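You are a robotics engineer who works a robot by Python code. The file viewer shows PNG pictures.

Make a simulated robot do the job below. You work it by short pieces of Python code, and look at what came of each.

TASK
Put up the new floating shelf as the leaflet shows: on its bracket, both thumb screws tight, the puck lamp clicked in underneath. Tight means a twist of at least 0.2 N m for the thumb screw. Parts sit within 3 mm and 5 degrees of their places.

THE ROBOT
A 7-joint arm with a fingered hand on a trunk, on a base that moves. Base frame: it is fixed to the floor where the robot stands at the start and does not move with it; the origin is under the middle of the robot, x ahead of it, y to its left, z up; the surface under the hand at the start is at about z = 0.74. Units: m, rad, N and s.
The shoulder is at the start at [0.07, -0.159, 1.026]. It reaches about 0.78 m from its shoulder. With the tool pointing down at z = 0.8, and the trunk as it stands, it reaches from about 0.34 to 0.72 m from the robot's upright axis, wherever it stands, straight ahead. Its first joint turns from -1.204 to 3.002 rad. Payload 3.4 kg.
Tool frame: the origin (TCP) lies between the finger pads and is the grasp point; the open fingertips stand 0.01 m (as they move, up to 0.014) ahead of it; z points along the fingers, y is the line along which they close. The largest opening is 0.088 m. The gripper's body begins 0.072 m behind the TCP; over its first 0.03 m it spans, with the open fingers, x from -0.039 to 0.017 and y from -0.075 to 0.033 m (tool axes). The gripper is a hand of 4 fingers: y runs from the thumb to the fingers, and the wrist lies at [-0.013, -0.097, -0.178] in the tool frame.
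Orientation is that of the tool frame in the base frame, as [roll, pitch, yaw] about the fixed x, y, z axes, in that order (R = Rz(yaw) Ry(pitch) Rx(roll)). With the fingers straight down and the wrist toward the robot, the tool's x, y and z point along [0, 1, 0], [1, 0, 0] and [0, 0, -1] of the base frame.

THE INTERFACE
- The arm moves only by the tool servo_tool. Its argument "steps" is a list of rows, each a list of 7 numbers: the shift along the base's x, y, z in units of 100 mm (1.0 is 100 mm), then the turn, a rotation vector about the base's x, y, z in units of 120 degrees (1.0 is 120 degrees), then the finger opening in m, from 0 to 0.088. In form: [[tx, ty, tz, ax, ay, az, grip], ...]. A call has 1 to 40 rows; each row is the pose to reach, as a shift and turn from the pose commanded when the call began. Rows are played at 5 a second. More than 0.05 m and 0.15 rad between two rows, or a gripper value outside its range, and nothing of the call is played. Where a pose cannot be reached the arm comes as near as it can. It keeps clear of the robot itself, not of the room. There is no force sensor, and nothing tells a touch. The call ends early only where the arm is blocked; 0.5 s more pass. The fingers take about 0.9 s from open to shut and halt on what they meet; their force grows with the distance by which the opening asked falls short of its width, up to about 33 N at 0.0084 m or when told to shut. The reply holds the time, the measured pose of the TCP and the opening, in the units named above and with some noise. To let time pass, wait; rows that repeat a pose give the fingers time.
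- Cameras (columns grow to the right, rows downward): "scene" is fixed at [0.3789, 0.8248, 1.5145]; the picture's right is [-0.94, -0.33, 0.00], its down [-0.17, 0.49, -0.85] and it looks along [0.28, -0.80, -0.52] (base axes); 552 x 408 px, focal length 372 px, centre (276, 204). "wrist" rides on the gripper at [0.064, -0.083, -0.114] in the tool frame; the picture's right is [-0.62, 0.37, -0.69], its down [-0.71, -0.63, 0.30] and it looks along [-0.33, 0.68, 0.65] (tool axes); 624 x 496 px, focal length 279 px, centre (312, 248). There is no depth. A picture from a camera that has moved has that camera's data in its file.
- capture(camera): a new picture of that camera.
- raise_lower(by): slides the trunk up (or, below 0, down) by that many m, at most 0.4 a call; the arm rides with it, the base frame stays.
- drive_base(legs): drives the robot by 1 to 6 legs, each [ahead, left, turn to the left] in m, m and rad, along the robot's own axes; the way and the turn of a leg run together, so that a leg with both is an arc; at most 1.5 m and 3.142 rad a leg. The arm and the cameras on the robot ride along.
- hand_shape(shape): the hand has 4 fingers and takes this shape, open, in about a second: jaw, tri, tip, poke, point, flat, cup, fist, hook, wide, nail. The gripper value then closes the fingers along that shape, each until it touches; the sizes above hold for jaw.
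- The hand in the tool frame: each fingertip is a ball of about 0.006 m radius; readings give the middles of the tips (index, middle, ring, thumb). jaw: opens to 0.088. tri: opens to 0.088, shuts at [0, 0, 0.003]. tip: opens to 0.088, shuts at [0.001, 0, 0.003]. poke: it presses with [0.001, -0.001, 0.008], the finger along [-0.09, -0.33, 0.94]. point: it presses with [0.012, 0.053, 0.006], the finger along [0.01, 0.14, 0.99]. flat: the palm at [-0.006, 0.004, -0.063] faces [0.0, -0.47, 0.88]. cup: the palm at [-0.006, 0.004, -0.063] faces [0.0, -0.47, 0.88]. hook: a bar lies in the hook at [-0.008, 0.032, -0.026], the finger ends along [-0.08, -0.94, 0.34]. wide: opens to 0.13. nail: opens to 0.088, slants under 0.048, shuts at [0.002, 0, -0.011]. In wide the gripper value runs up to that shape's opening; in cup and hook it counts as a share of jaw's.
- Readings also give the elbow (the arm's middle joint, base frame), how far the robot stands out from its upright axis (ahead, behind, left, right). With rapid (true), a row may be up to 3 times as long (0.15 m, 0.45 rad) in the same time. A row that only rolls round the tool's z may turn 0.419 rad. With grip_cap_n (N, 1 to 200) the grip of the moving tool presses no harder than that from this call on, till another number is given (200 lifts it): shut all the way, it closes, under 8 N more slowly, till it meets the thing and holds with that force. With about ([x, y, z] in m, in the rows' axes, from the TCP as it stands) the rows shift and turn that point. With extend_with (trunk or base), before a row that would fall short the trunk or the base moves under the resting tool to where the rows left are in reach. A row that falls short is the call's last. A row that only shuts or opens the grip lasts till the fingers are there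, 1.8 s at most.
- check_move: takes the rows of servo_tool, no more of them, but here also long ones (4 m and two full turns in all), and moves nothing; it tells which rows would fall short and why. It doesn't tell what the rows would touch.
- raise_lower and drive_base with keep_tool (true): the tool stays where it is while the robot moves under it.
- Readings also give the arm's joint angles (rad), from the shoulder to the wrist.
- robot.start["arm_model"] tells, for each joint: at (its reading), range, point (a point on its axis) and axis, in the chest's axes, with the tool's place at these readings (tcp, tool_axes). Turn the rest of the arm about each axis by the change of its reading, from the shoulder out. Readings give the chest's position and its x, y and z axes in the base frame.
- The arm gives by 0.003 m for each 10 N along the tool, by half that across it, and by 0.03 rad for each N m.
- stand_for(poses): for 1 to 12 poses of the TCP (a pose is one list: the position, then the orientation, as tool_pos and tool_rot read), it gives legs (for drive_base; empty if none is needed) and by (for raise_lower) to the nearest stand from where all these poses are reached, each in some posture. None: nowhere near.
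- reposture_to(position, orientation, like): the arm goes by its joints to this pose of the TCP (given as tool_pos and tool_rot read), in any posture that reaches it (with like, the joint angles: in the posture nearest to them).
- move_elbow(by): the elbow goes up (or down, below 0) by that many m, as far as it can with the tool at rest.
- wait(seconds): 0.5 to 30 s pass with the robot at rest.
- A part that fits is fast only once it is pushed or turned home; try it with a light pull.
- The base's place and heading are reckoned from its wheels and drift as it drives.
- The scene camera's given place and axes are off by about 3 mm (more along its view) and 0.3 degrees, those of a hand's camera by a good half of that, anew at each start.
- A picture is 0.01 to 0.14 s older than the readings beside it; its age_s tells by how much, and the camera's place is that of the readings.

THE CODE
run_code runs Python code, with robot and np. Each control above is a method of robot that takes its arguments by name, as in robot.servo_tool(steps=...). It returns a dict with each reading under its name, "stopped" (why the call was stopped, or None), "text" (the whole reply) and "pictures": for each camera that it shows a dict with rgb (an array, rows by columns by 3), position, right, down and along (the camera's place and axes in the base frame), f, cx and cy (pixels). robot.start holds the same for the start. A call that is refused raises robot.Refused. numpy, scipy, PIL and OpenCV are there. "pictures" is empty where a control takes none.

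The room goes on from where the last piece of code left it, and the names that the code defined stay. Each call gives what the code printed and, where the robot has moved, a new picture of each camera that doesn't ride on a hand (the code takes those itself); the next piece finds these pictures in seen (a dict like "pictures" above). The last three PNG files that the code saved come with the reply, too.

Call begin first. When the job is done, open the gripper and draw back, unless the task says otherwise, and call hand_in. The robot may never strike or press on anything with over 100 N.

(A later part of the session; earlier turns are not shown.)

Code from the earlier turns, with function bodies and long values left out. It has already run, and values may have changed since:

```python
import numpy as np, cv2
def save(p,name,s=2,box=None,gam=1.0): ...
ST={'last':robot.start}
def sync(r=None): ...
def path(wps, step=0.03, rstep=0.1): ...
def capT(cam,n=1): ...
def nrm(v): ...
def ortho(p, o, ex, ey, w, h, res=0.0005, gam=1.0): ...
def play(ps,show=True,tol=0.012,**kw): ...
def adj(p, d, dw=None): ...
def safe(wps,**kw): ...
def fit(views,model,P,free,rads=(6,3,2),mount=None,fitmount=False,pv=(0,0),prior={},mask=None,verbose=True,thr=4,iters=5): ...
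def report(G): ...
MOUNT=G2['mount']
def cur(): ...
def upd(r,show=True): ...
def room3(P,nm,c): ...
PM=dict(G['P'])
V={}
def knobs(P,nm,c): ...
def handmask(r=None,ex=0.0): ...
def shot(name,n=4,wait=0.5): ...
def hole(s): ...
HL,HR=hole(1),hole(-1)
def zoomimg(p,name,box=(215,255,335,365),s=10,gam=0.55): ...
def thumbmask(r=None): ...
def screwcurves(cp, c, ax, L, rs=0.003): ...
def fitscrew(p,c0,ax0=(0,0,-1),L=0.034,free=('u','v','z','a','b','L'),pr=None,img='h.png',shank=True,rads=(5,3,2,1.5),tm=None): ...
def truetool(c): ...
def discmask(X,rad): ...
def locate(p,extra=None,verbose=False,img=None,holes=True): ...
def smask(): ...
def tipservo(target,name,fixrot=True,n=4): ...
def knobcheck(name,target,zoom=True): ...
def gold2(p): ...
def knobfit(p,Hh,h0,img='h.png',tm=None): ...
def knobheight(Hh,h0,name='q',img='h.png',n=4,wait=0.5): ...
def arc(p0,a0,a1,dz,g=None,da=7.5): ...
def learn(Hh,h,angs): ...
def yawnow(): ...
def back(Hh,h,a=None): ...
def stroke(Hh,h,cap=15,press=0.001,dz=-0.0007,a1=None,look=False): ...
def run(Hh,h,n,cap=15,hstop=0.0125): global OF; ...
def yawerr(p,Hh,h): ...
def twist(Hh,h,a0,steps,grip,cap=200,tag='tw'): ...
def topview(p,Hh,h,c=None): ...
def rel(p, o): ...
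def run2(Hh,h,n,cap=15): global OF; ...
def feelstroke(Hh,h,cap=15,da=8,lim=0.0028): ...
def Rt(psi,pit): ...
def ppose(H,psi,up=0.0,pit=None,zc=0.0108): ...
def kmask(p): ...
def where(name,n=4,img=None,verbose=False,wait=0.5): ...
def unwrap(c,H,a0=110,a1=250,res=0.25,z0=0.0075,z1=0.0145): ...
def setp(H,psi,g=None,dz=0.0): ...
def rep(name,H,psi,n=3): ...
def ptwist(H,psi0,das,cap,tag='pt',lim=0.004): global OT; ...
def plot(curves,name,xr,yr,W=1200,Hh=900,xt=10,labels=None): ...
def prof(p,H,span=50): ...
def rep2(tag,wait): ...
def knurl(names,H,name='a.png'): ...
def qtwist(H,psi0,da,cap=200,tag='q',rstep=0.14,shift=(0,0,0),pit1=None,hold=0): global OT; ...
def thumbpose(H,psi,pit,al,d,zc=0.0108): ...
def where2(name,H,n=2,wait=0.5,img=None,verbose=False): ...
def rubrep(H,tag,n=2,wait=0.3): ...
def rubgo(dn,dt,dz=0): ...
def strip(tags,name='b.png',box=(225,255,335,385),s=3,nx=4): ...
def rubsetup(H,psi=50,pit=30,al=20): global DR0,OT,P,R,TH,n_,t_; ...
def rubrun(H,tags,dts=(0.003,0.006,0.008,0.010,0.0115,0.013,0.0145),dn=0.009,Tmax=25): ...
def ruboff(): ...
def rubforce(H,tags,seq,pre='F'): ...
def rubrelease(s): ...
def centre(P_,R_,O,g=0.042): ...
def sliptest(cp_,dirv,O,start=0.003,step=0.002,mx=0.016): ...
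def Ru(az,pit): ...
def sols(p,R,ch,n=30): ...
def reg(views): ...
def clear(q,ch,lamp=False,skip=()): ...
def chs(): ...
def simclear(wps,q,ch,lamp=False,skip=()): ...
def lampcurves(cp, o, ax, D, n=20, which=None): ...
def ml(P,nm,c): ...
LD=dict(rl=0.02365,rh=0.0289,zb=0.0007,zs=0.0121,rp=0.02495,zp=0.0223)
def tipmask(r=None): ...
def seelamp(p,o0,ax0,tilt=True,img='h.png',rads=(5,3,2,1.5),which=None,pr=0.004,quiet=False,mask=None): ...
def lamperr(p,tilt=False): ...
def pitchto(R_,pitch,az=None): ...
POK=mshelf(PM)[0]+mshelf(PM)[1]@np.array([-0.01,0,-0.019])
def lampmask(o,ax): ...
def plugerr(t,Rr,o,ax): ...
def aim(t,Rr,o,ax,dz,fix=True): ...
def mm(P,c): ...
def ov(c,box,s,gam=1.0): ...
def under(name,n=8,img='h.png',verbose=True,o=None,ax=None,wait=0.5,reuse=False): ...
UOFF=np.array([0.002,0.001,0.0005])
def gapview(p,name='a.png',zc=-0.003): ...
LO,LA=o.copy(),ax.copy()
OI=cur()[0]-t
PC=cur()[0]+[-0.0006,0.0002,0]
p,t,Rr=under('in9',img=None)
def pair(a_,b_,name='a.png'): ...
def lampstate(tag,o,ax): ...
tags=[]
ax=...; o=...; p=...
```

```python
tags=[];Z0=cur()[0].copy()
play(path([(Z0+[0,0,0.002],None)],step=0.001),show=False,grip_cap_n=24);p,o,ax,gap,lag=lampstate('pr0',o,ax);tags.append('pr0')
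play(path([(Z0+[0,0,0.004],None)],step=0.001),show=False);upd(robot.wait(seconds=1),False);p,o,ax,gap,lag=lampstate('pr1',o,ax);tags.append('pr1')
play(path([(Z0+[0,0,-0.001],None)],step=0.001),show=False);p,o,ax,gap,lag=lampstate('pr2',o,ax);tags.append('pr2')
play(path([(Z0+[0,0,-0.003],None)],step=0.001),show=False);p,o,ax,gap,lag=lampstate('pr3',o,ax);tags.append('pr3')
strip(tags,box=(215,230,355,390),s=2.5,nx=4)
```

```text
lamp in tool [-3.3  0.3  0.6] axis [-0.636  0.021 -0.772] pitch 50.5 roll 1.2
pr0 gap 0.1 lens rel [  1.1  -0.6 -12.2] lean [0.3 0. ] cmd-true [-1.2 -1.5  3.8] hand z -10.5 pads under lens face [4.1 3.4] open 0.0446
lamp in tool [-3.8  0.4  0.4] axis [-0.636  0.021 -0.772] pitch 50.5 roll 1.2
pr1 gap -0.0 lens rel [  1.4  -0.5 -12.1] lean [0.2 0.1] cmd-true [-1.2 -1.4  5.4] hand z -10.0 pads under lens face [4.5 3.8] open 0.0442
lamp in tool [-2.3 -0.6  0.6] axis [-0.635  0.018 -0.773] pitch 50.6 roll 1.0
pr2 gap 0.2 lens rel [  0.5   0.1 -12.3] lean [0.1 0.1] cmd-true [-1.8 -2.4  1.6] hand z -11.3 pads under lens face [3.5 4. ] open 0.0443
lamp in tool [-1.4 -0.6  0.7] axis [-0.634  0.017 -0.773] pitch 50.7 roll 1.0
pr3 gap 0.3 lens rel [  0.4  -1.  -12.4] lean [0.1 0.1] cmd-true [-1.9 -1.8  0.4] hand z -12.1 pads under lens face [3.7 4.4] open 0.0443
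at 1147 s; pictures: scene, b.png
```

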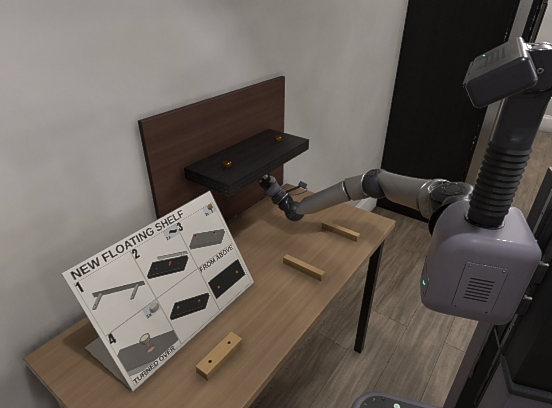

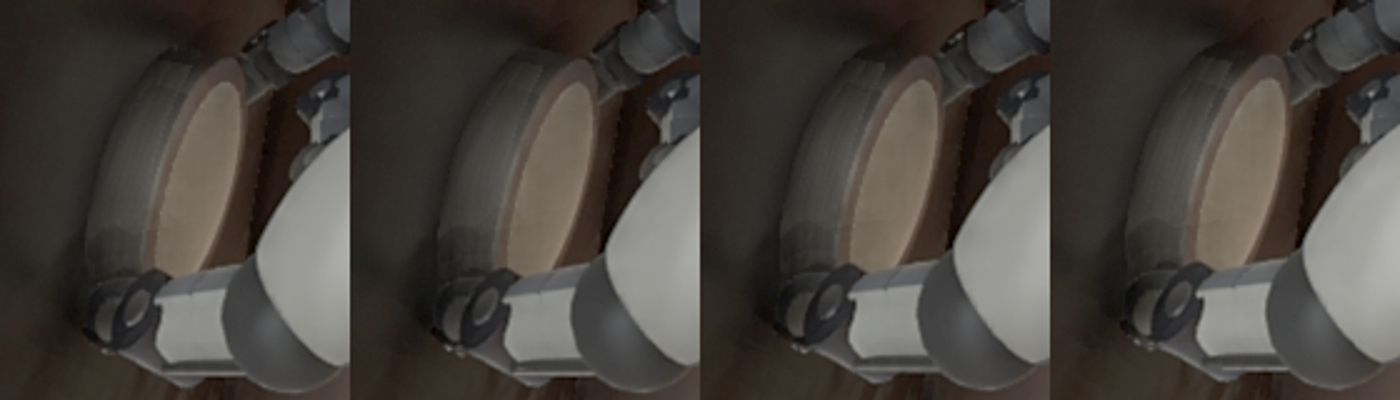

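```python
tags=[]
for i,dz in enumerate((-0.0045,-0.006)):
    play(path([(Z0+[-0.0003,0.0003,dz],None)],step=0.001),show=False);tg='pl%d'%i;p,o,ax,gap,lag=lampstate(tg,o,ax);tags.append(tg)
    if gap>0.0012 or lag[2]<-0.0016: break
upd(robot.wait(seconds=2),False);p,o,ax,gap,lag=lampstate('plh',o,ax);tags.append('plh')
play(path([(Z0+[-0.0003,0.0003,-0.002],None)],step=0.001),show=False);p,o,ax,gap,lag=lampstate('pln',o,ax);tags.append('pln')
strip(tags,box=(215,230,355,390),s=2.5,nx=4)
```

```text
lamp in tool [-0.9 -0.5  0.8] axis [-0.634  0.016 -0.773] pitch 50.7 roll 0.9
pl0 gap 0.3 lens rel [  0.3  -0.  -12.4] lean [ 0.1 -0. ] cmd-true [-2.2 -2.8 -0.6] hand z -12.5 pads under lens face [3.3 3.9] open 0.0443
lamp in tool [-0.8 -0.1  1.3] axis [-0.632  0.018 -0.775] pitch 50.8 roll 1.0
pl1 gap 0.2 lens rel [  0.7   0.1 -12.3] lean [0.1 0.1] cmd-true [-2.  -2.9 -1.9] hand z -12.8 pads under lens face [2.8 3.6] open 0.0443
lamp in tool [-1.   0.3  1.6] axis [-0.632  0.016 -0.775] pitch 50.8 roll 0.9
plh gap 0.0 lens rel [  1.2   0.2 -12.1] lean [0.2 0.1] cmd-true [-2.  -2.9 -1.9] hand z -12.8 pads under lens face [2.7 3.4] open 0.0442
lamp in tool [-1.4 -0.   0.9] axis [-0.635  0.015 -0.772] pitch 50.5 roll 0.8
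pln gap 0.0 lens rel [  0.7   0.1 -12.1] lean [ 0.2 -0.1] cmd-true [-1.9 -2.7  1.3] hand z -11.9 pads under lens face [3.6 4.2] open 0.0444
at 1153 s; pictures: scene, b.png
```

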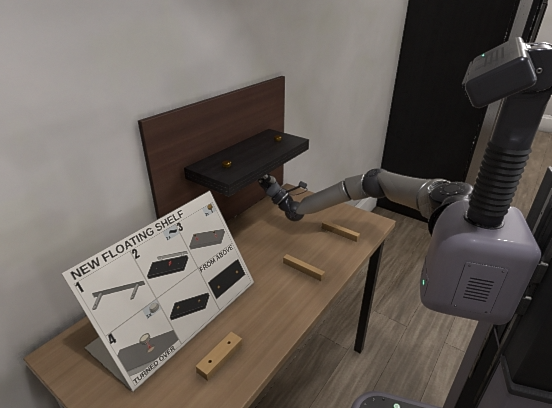

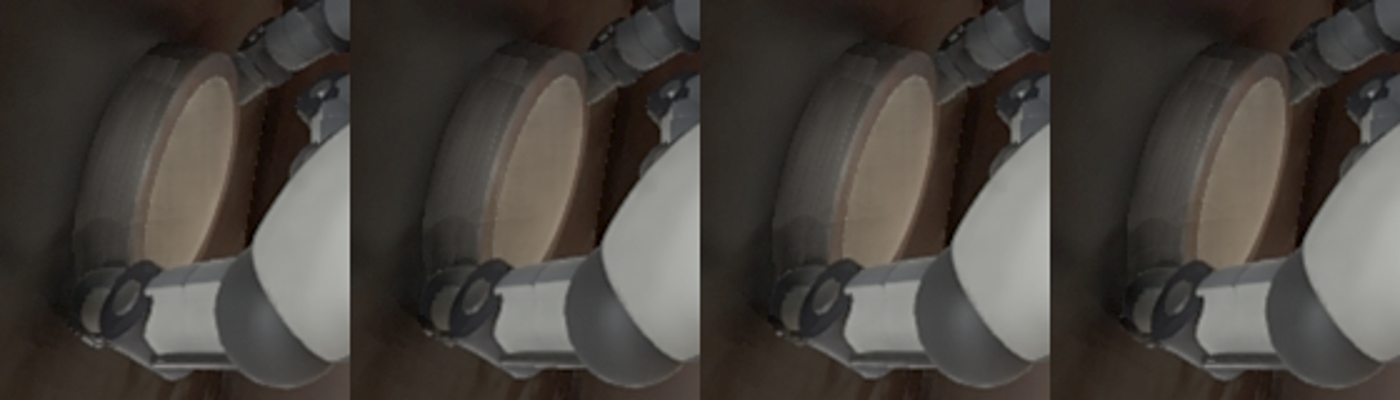

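```python
tags=[];Z1=Z0+[0.0008,0.0019,0]
for i,dz in enumerate((-0.002,-0.004,-0.0055)):
    play(path([(Z1+[0,0,dz],None)],step=0.001),show=False);tg='pm%d'%i;p,o,ax,gap,lag=lampstate(tg,o,ax);tags.append(tg)
    if gap>0.0012: break
play(path([(Z1+[0,0,-0.0015],None)],step=0.001),show=False);p,o,ax,gap,lag=lampstate('pmn',o,ax);tags.append('pmn')
```

```text
lamp in tool [-0.6  0.1  0.9] axis [-0.636  0.013 -0.772] pitch 50.5 roll 0.7
pm0 gap 0.2 lens rel [  0.8  -0.6 -12.3] lean [ 0.2 -0.1] cmd-true [-1.1 -1.1  2. ] hand z -12.6 pads under lens face [3.1 3.6] open 0.0435
lamp in tool [0.1 0.  0.9] axis [-0.636  0.015 -0.772] pitch 50.5 roll 0.8
pm1 gap 0.2 lens rel [  0.6  -0.5 -12.3] lean [ 0.1 -0. ] cmd-true [-1.2 -1.6  0.4] hand z -13.0 pads under lens face [2.7 4.7] open 0.0435
lamp in tool [ 0.4 -0.1  0.9] axis [-0.637  0.013 -0.771] pitch 50.4 roll 0.7
pm2 gap 0.4 lens rel [  0.3  -0.6 -12.5] lean [ 0.2 -0.2] cmd-true [-1.2 -1.7 -0.7] hand z -13.5 pads under lens face [2.9 4. ] open 0.0435
lamp in tool [-0.5 -0.3  0.5] axis [-0.635  0.019 -0.772] pitch 50.6 roll 1.1
pmn gap 0.3 lens rel [  0.4  -0.4 -12.4] lean [ 0.1 -0.1] cmd-true [-1.2 -1.4  2.2] hand z -12.4 pads under lens face [3.5 4.4] open 0.0435
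at 1158 s; pictures: scene
```

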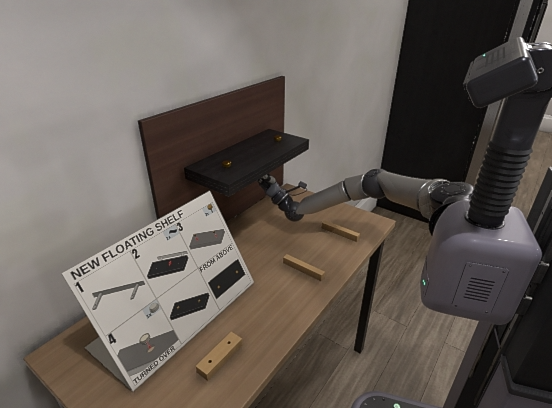

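```python
play(path([(Z1+[0,0,-0.0072],None)],step=0.001),show=False);upd(robot.wait(seconds=1.5),False);p,o,ax,gap,lag=lampstate('pq',o,ax)
play(path([(Z1+[0,0,-0.001],None)],step=0.001),show=False);p,o,ax,gap2,lag=lampstate('pqn',o,ax)
pair('pq','pqn')
```

```text
lamp in tool [ 0.5 -0.1  1.7] axis [-0.629  0.018 -0.777] pitch 51.0 roll 1.0
pq gap -0.0 lens rel [  0.7   0.5 -12.1] lean [0.1 0.1] cmd-true [-1.3 -2.4 -2.1] hand z -13.7 pads under lens face [2.8 4. ] open 0.0438
lamp in tool [-0.9  0.2  0.7] axis [-0.635  0.018 -0.772] pitch 50.6 roll 1.0
pqn gap 0.0 lens rel [  0.8  -0.  -12.1] lean [ 0.2 -0.2] cmd-true [-1.  -1.7  2.4] hand z -12.1 pads under lens face [3.4 4.1] open 0.0434
at 1164 s; pictures: scene, a.png
```

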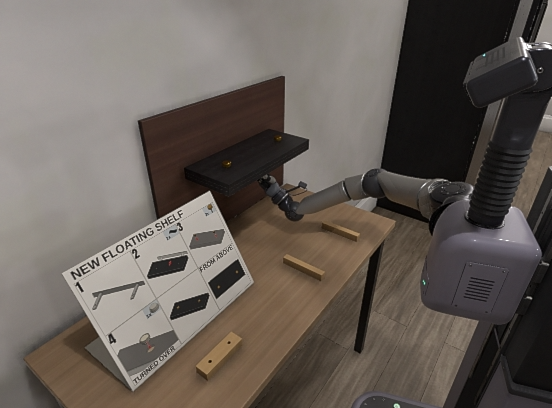

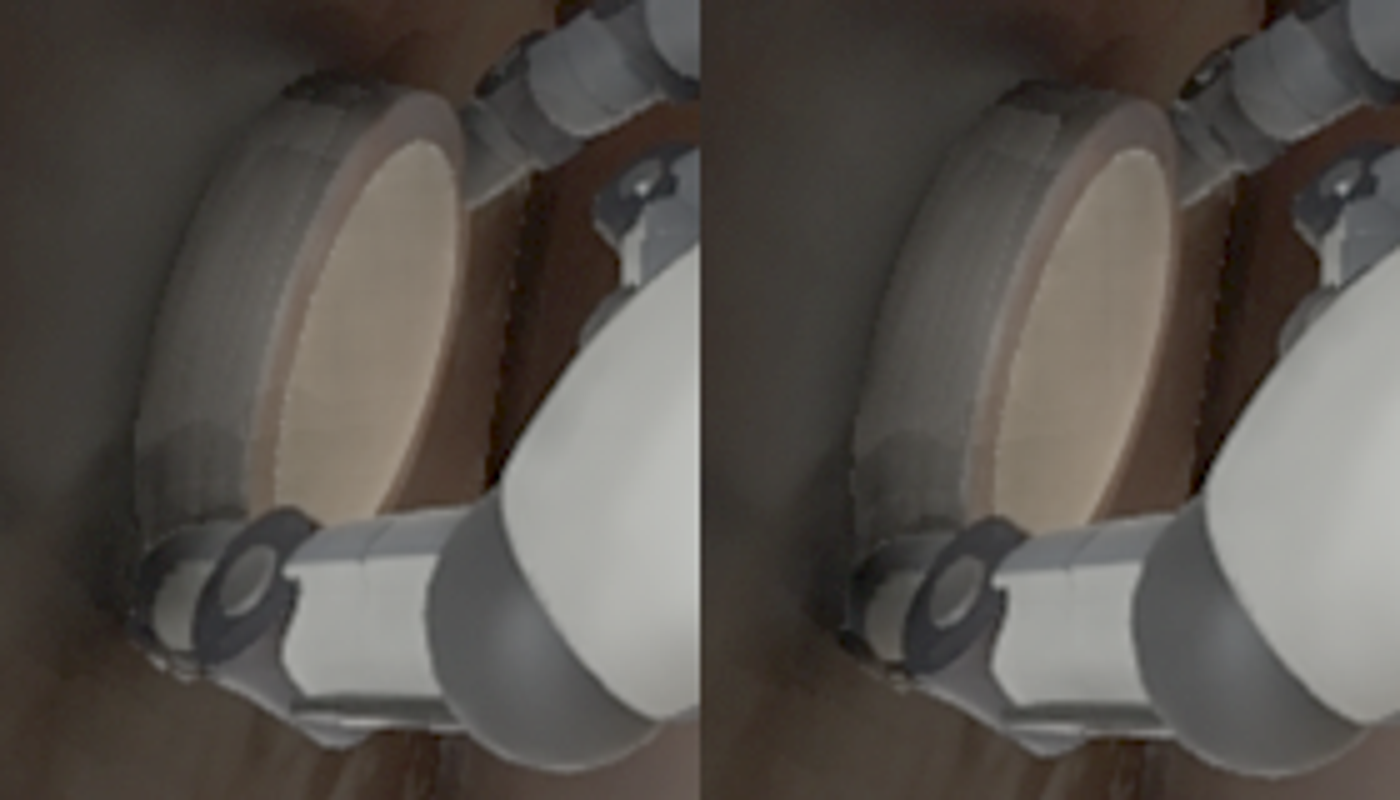

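```python
play(path([(Z1+[0,0,-0.003],None),(None,None,0.08)],step=0.001),show=False,grip_cap_n=200)
safe([(cur()[0]+[0,0,-0.022],None)],step=0.005)
upd(robot.wait(seconds=4),False)
p=shot('done0',n=8);Rr=p['tool'][1];t=p['tool'][0]+UOFF
o0=(POK-[0,0,0.0121]-t)@Rr;a0=np.array([0,0,-1.])@Rr
p,t,Rr=under('done0',reuse=True,o=o0,ax=a0,img=None)
o,ax=seelamp(p,(POK-[0,0,0.0121]-t)@Rr,np.array([0,0,-1.])@Rr,img='a.png',which=('lens','sh','e1','e2'),rads=(3,2,1.5))
print('lens rel pocket',np.round((t+Rr@o-POK)*1e3,1),'lean',np.round(np.degrees((-Rr@ax)[:2]),1));save(p,'b.png',2,None,0.55)
```

```text
t 1167.4 stop None pos [0.8448 0.049  0.956 ] err [ 0.5  1.5 -1. ] rerr [ 0.1  0.  -0.1] open 0.0749 q [ 1.2   0.85  1.3   0.92 -1.22  1.25  2.01]
g sLP:4/-0.1 fp:31/-0.0 ft:17/0.1
[[-1.3 -0.9 -1.1  1.4 -2.   1.3]] [0.2  0.87 0.2  0.89 0.88 0.62]
n 49 med 0.117 in<.7 0.98 u=0.2(0.1) v=0.1(0.1) z=-1.6(0.2) a=0.7(50.7) b=2.5(3.5) c=-0.5(61.9)
c lens:28/-0.0 sh:16/0.1 e1:4/0.2 e2:1/0.5
lamp in tool [14.3 -1.3 16.2] axis [-0.635  0.028 -0.772] pitch 50.6 roll 1.6
lens rel pocket [ -0.5  -1.1 -13.2] lean [-0.1 -0.1]
at 1172 s; pictures: scene, a.png, b.png
```

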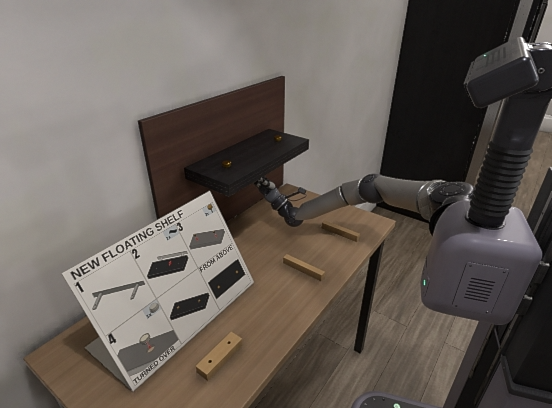

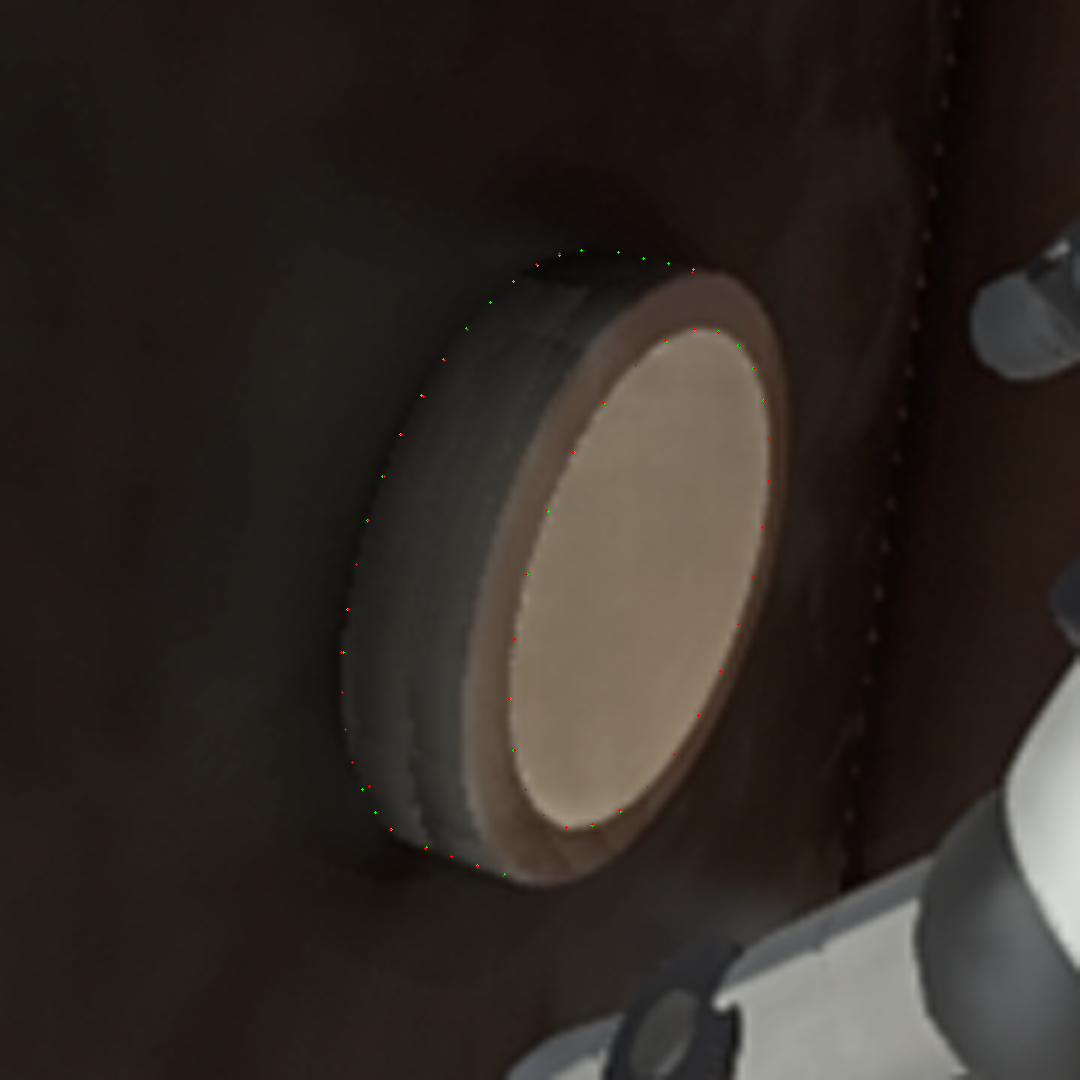

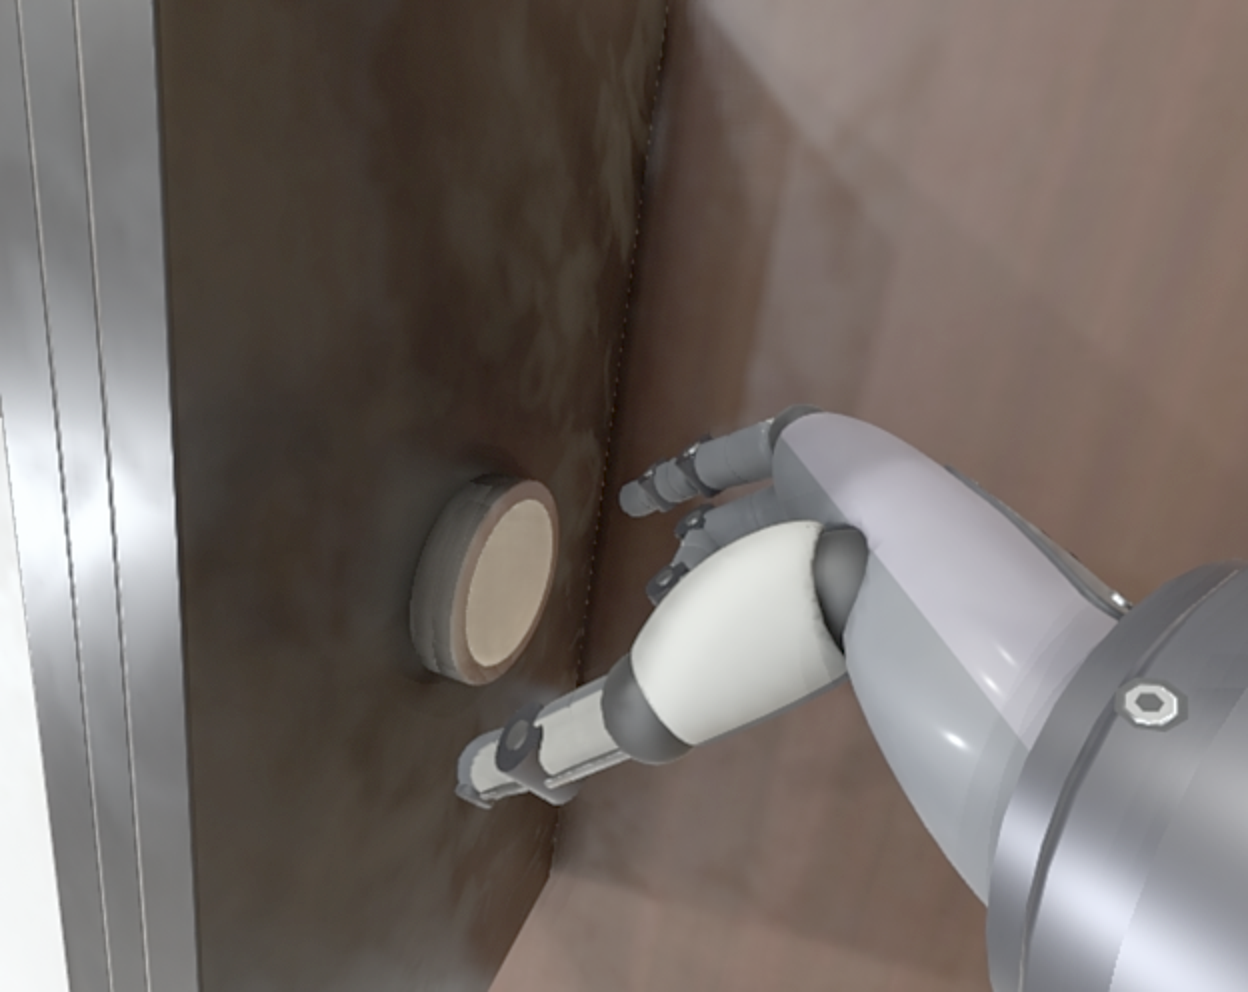

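```python
RS=Ru(58,10)
wps=[cur(),(np.array([0.82,0.05,0.93]),Ru(60,30)),(np.array([0.80,0.05,0.925]),RS),(np.array([0.80,0.05,0.943]),RS)]
simclear(wps,np.array(ST['last']['joint angles']),chs());safe(wps[1:],step=0.015,rstep=0.08)
p=shot('done1',n=10);save(p,'b.png',2,None,0.55)
c=adj(p,MOUNT);c['position']=c['position']+UOFF;print(c['position'])
d=c['position']-POK;ex=nrm(np.cross([0,0,1],d));save(ortho(c,POK+[0,0,-0.004],ex,[0,0,1],0.11,0.06,0.0002,0.5),'a.png',2)
```

```text
[0.82 0.05 0.93] [ 1.29  1.09  1.2   1.26 -1.31  1.06  1.74] 0.0 (np.float64(0.032), 'h8', 'table') el [ 0.44 -0.12  1.  ]
[0.8   0.05  0.925] [ 1.43  1.32  1.18  1.57 -1.23  0.71  1.34] 0.0 (np.float64(0.045), 'h8', 'bat1') el [ 0.4  -0.17  1.03]
[0.8   0.05  0.943] [ 1.46  1.35  1.2   1.6  -1.2   0.66  1.31] 0.0 (np.float64(0.034), 'h2', 'shelf') el [ 0.4  -0.17  1.04]
t 1174.8 stop None pos [0.7993 0.0507 0.9451] err [-0.7  0.7  2.1] rerr [ 0.1 -0.1 -0.1] open 0.0749 q [ 1.5   1.35  1.16  1.61 -1.2   0.66  1.31]
[ 0.6644 -0.0087  0.9875]
at 1175 s; pictures: scene, b.png, a.png
```

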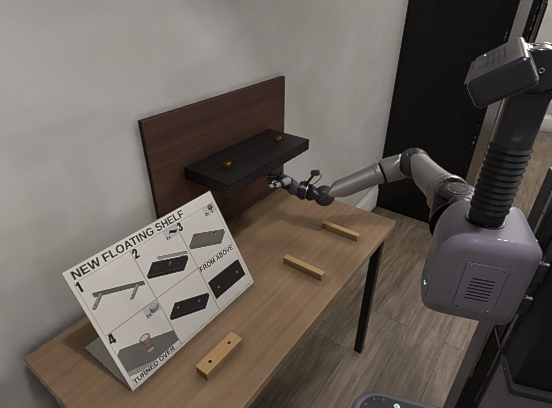

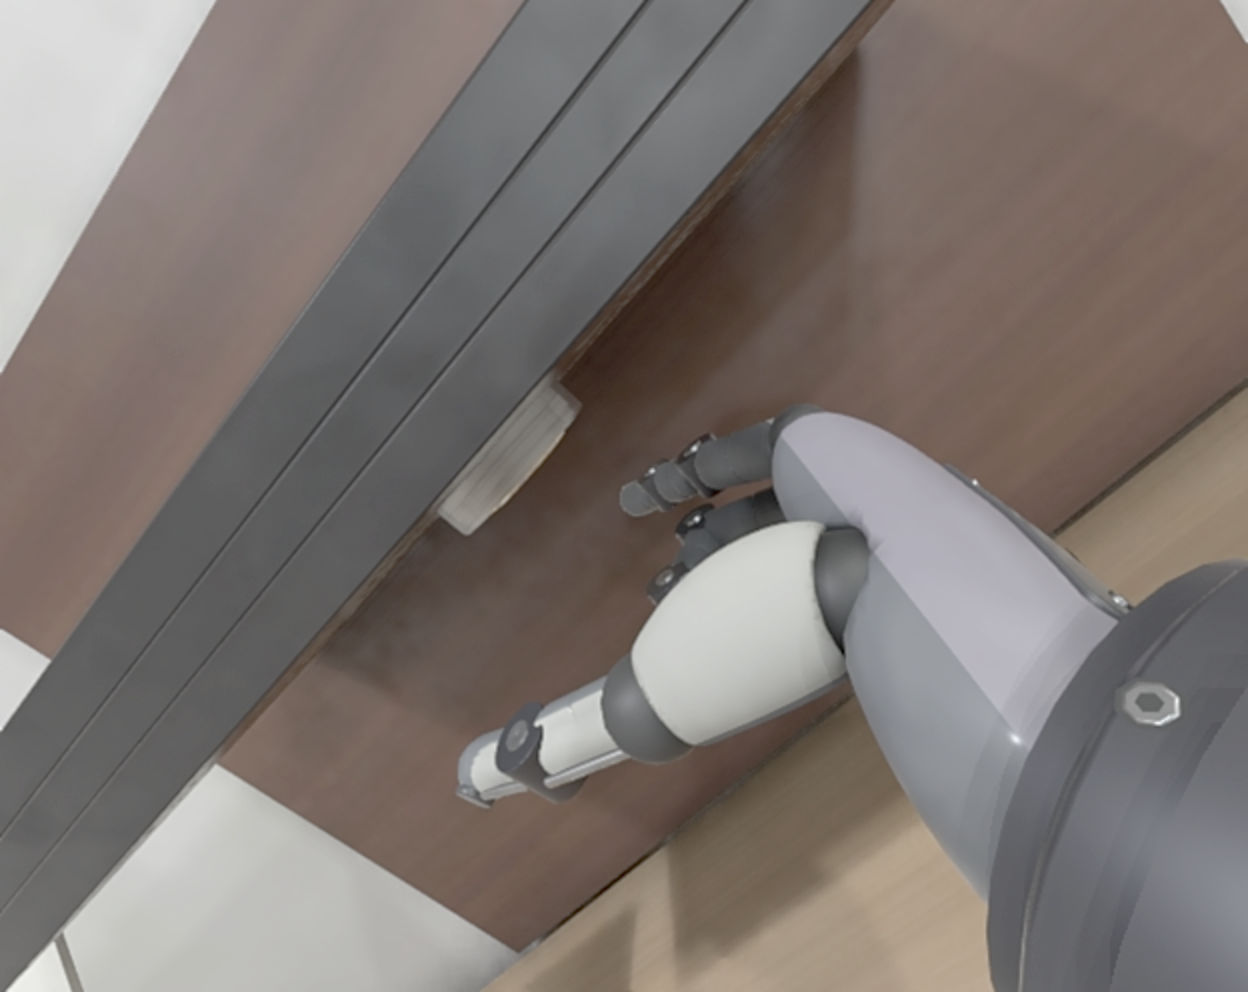

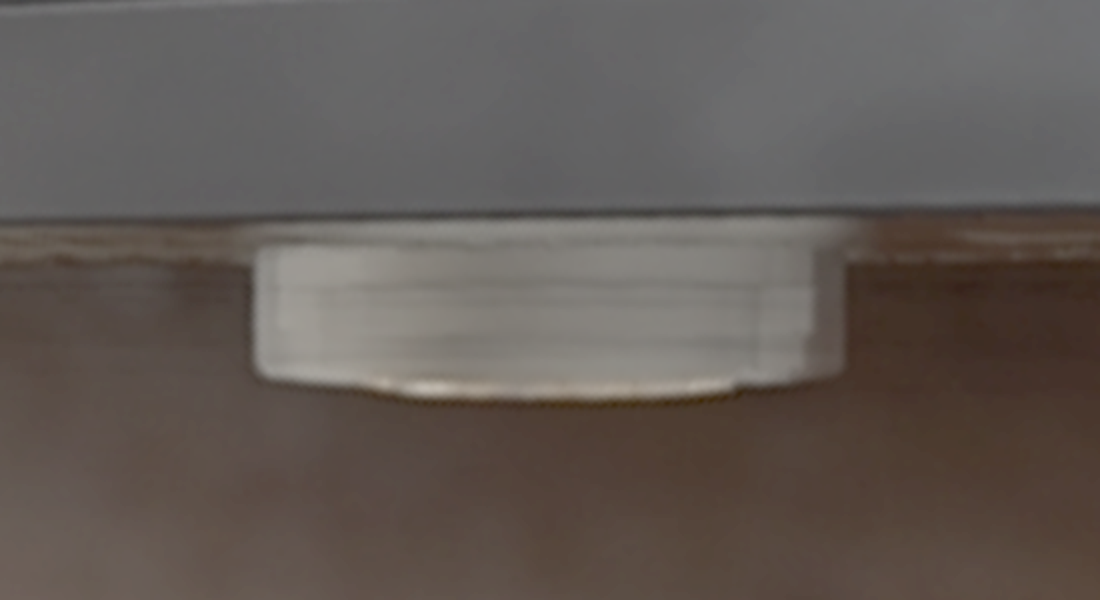

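```python
wps=[cur(),(np.array([0.78,0.05,0.925]),RS),(np.array([0.69,0.05,0.93]),RS),(np.array([0.69,0.05,1.02]),RS)]
simclear(wps,np.array(ST['last']['joint angles']),chs());safe(wps[1:],step=0.025)
p=shot('fin0',n=10);save(p,'b.png',2,None,0.7)
q_=dict(p);q_['mask']=p['hm']|kmask(p)
print([k for k in PM])
S1=capT('scene',6);S0=robot.start['pictures']['scene']['rgb']
save(np.hstack([S0[60:400,20:400],S1['rgb'][60:400,20:400]]),'a.png',2)
```

```text
[0.78  0.05  0.925] [ 1.46  1.37  1.13  1.66 -1.2   0.74  1.29] 0.0 (np.float64(0.052), 'h2', 'shelf') el [ 0.39 -0.18  1.03]
[0.69 0.05 0.93] [ 1.44  1.63  1.1   2.04 -1.19  0.81  1.1 ] 0.0 (np.float64(0.05), 'h2', 'shelf') el [ 0.33 -0.21  1.04]
[0.69 0.05 1.02] [ 1.54  1.78  1.32  2.18 -0.88  0.55  0.85] 0.0 (np.float64(0.021), 'h0', 'shelf') el [ 0.29 -0.22  1.05]
t 1178.6 stop None pos [0.6892 0.0498 1.0163] err [-0.8 -0.2 -3.7] rerr [ 0.1 -0.1 -0.1] open 0.0749 q [ 1.59  1.78  1.26  2.17 -0.92  0.55  0.87]
['wu', 'wv', 'wyaw', 'pl', 'pr', 'pt', 'pth', 'bh', 'bz', 'bt', 'bL', 'tr', 'tz', 'lu', 'lv', 'lz', 'lyaw', 'lt', 'lh', 'lw', 'su', 'sv', 'sz', 'syaw', 'sW', 'sL', 'sT', 'ku', 'kr', 'kd', 'au', 'av', 'az', 'ar', 'rs', 'rv', 'rw', 'rh', 'rz', 'rl', 'hu', 'du', 'dv', 'dz', 'dyaw', 'du1', 'dv1', 'dyaw1', 'mu', 'mv', 'mz', 'ma', 'mb', 'mc', 'ha', 'hr', 'hs']
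at 1179 s; pictures: scene, b.png, a.png
```

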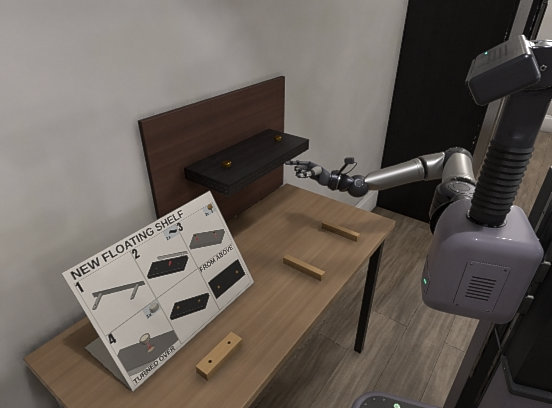

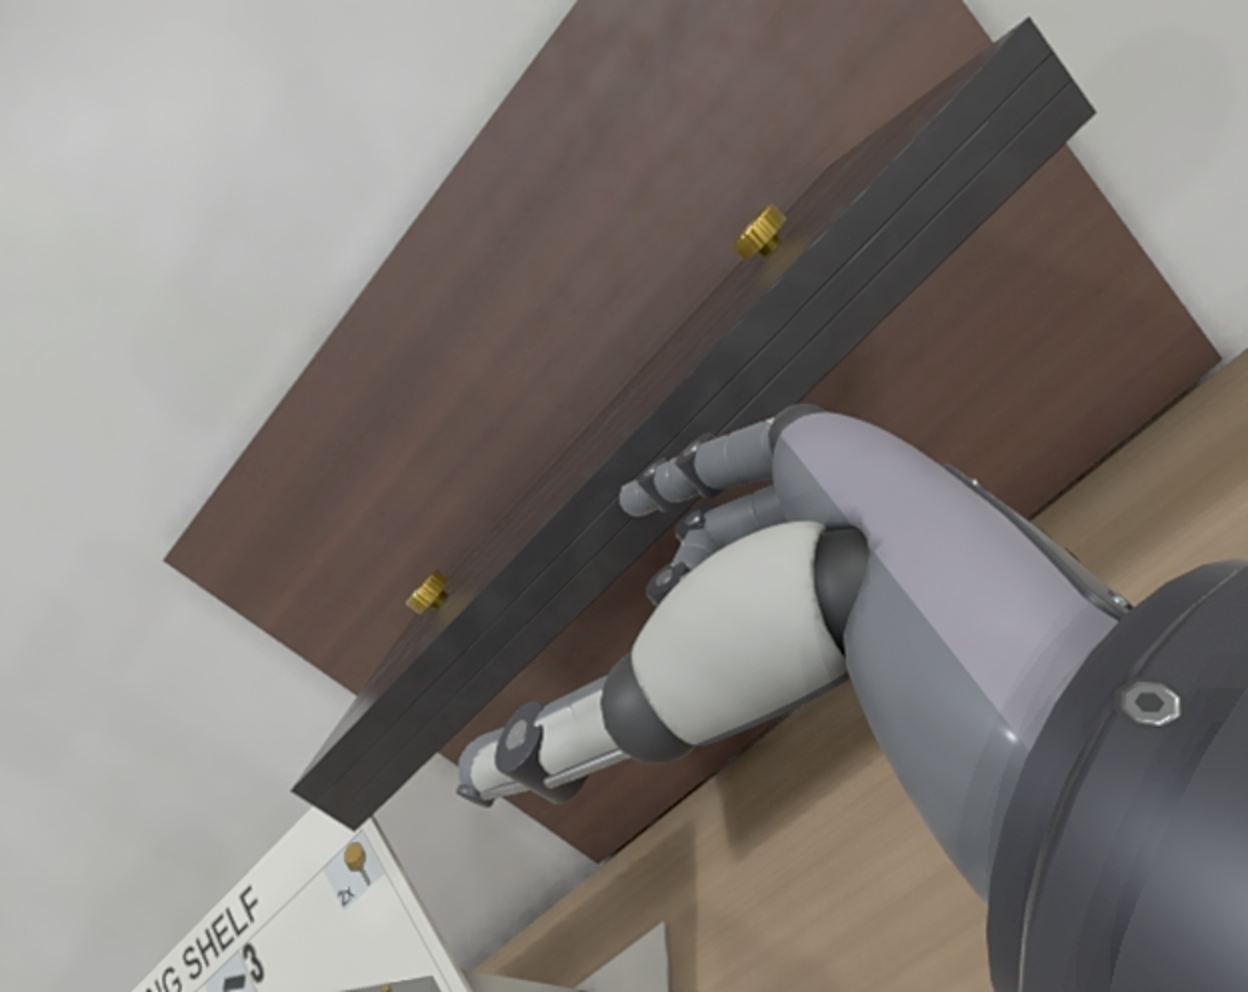

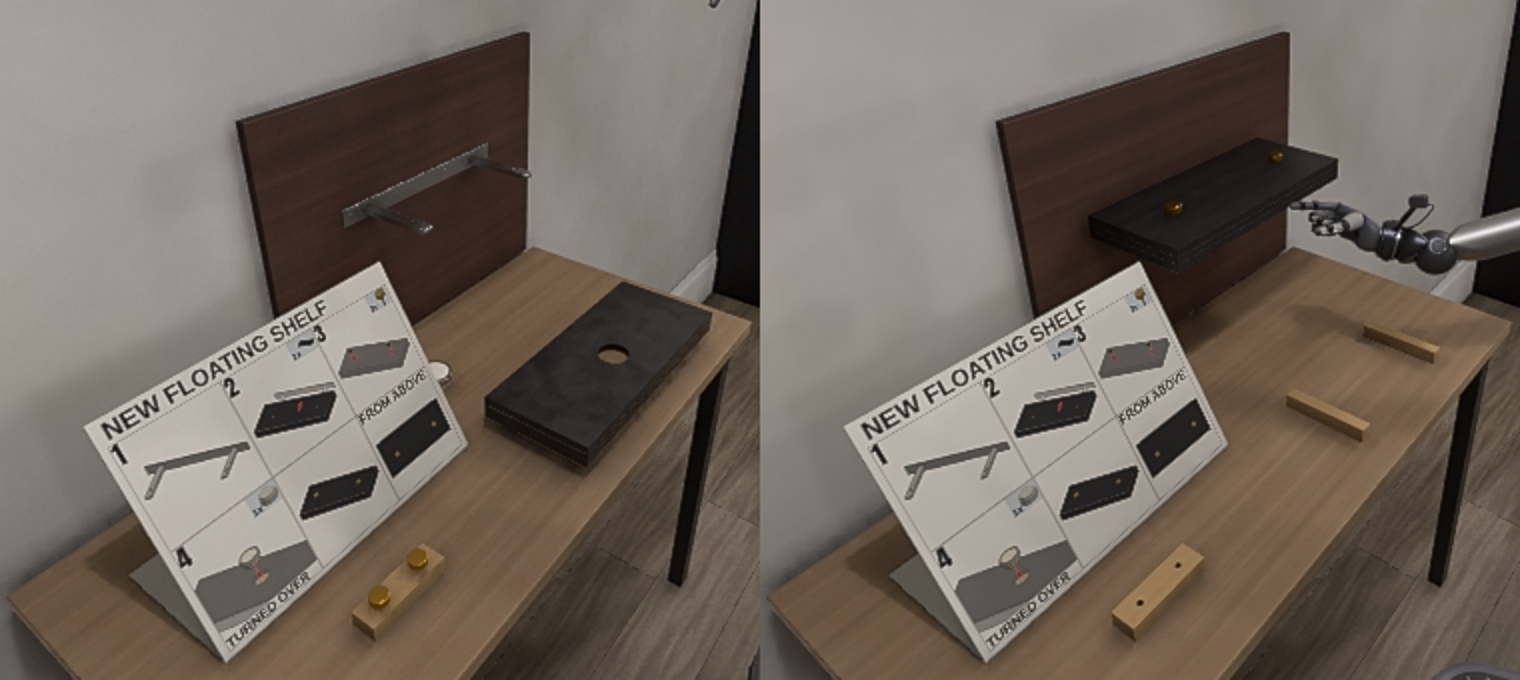

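```python
def mf(P,nm,c):
    M=room3(P,nm,c);M.pop('shL',0);M.pop('shR',0);M.pop('sBT',0);return M
G=fit({'fin0':q_},mf,PM,['mu','mv','mz','ma','mb','mc'],rads=(6,3,2,1.5),pv=(1.5,1.5),thr=2.5,prior=dict(mu=.003,mv=.003,mz=.003,ma=.02,mb=.02,mc=.02));report(G)
print('shelf shift mm / mrad',[round((G['P'][k]-PM[k])*1e3,1) for k in('mu','mv','mz','ma','mb','mc')])
G=fit({'fin0':q_},mf,PM,[],rads=(6,3,2,1.5),pv=(1.5,1.5),thr=2.5,verbose=False);c=G['cams']['fin0']
ims=[]
for H in (HL,HR):
    d=c['position']-H;ex=nrm(np.cross([0,0,1],d));im=np.ascontiguousarray(ortho(c,H+[0,0,0.008],ex,[0,0,1],0.05,0.04,0.0001,0.6))
    for z_ in (0,0.0158): cv2.line(im,(0,int(200-(z_-0.008)/0.0001)),(90,int(200-(z_-0.008)/0.0001)),(0,255,0),1)
    ims.append(im)
save(np.hstack(ims),'a.png',1)
safe([(np.array([0.68,0.05,0.93]),RS,0.088)],step=0.025)
r=robot.drive_base(legs=[[-0.18,0,0]]);sync(r);upd(r);print(r['stopped'])
upd(robot.wait(seconds=5),False)
p=shot('fin1',n=8);save(p,'b.png',2,None,0.6)
```

```text
n 145 med 0.093 in<.7 0.9 mu=855.0(0.2) mv=49.5(0.4) mz=1010.5(0.2) ma=1.0(0.7) mb=-3.7(1.2) mc=1.5(2.1)
fin0 pL:11/0.0 pR:7/-0.0 pT:15/-0.0 lT:7/-0.0 sFP:34/-0.1 sFT:37/0.2 sFR:4/-0.0 sFL:4/0.1 sRT:14/-0.1 sLT:12/-0.1
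shelf shift mm / mrad [-0.2, -0.5, 0.9, 0.5, 0.6, 1.4]
t 1180.5 stop None pos [0.6784 0.0522 0.9279] err [-1.6  2.2 -2.1] rerr [ 0.2 -0.1 -0.1] open 0.0864 q [ 1.5   1.65  1.02  2.06 -1.21  0.83  1.1 ]
t 1182.4 stop None pos [ 0.5036 -0.0124  0.9279] err [0. 0. 0.] rerr [0. 0. 0.] open 0.0865 q [ 1.5   1.65  1.02  2.06 -1.21  0.82  1.1 ]
None
at 1188 s; pictures: scene, a.png, b.png
```

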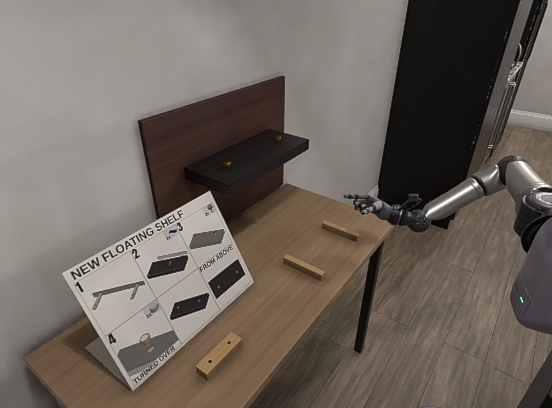

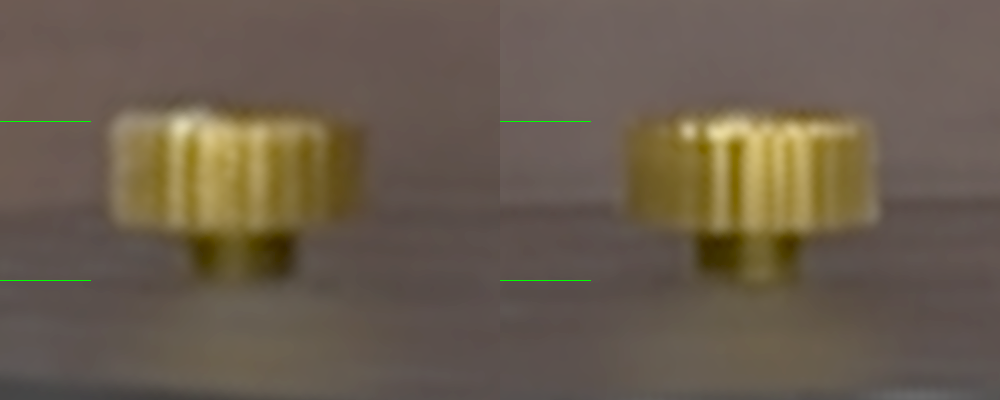

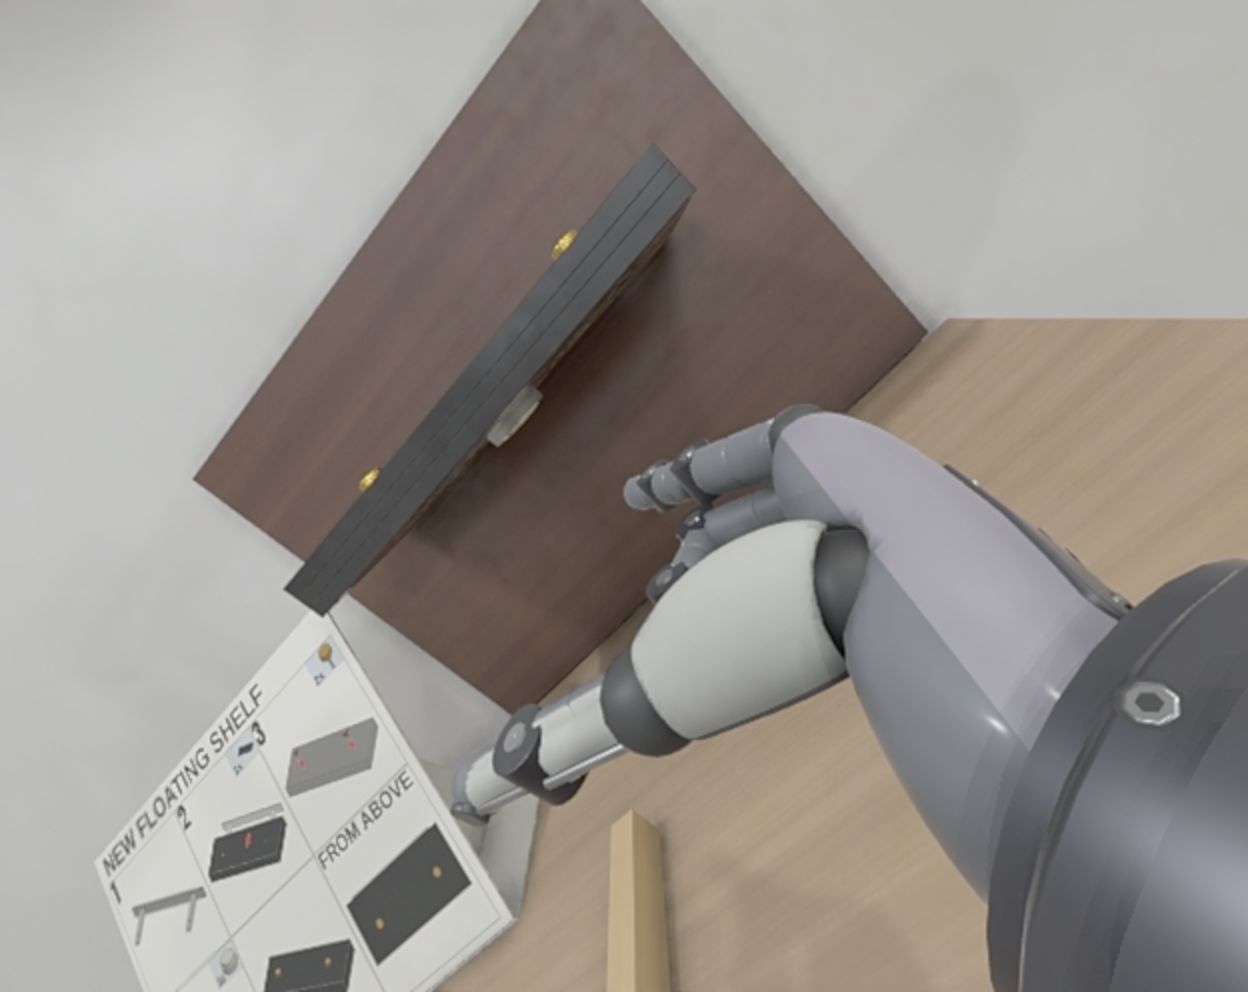

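Request:
hand_in()

```text
Handed in.
```

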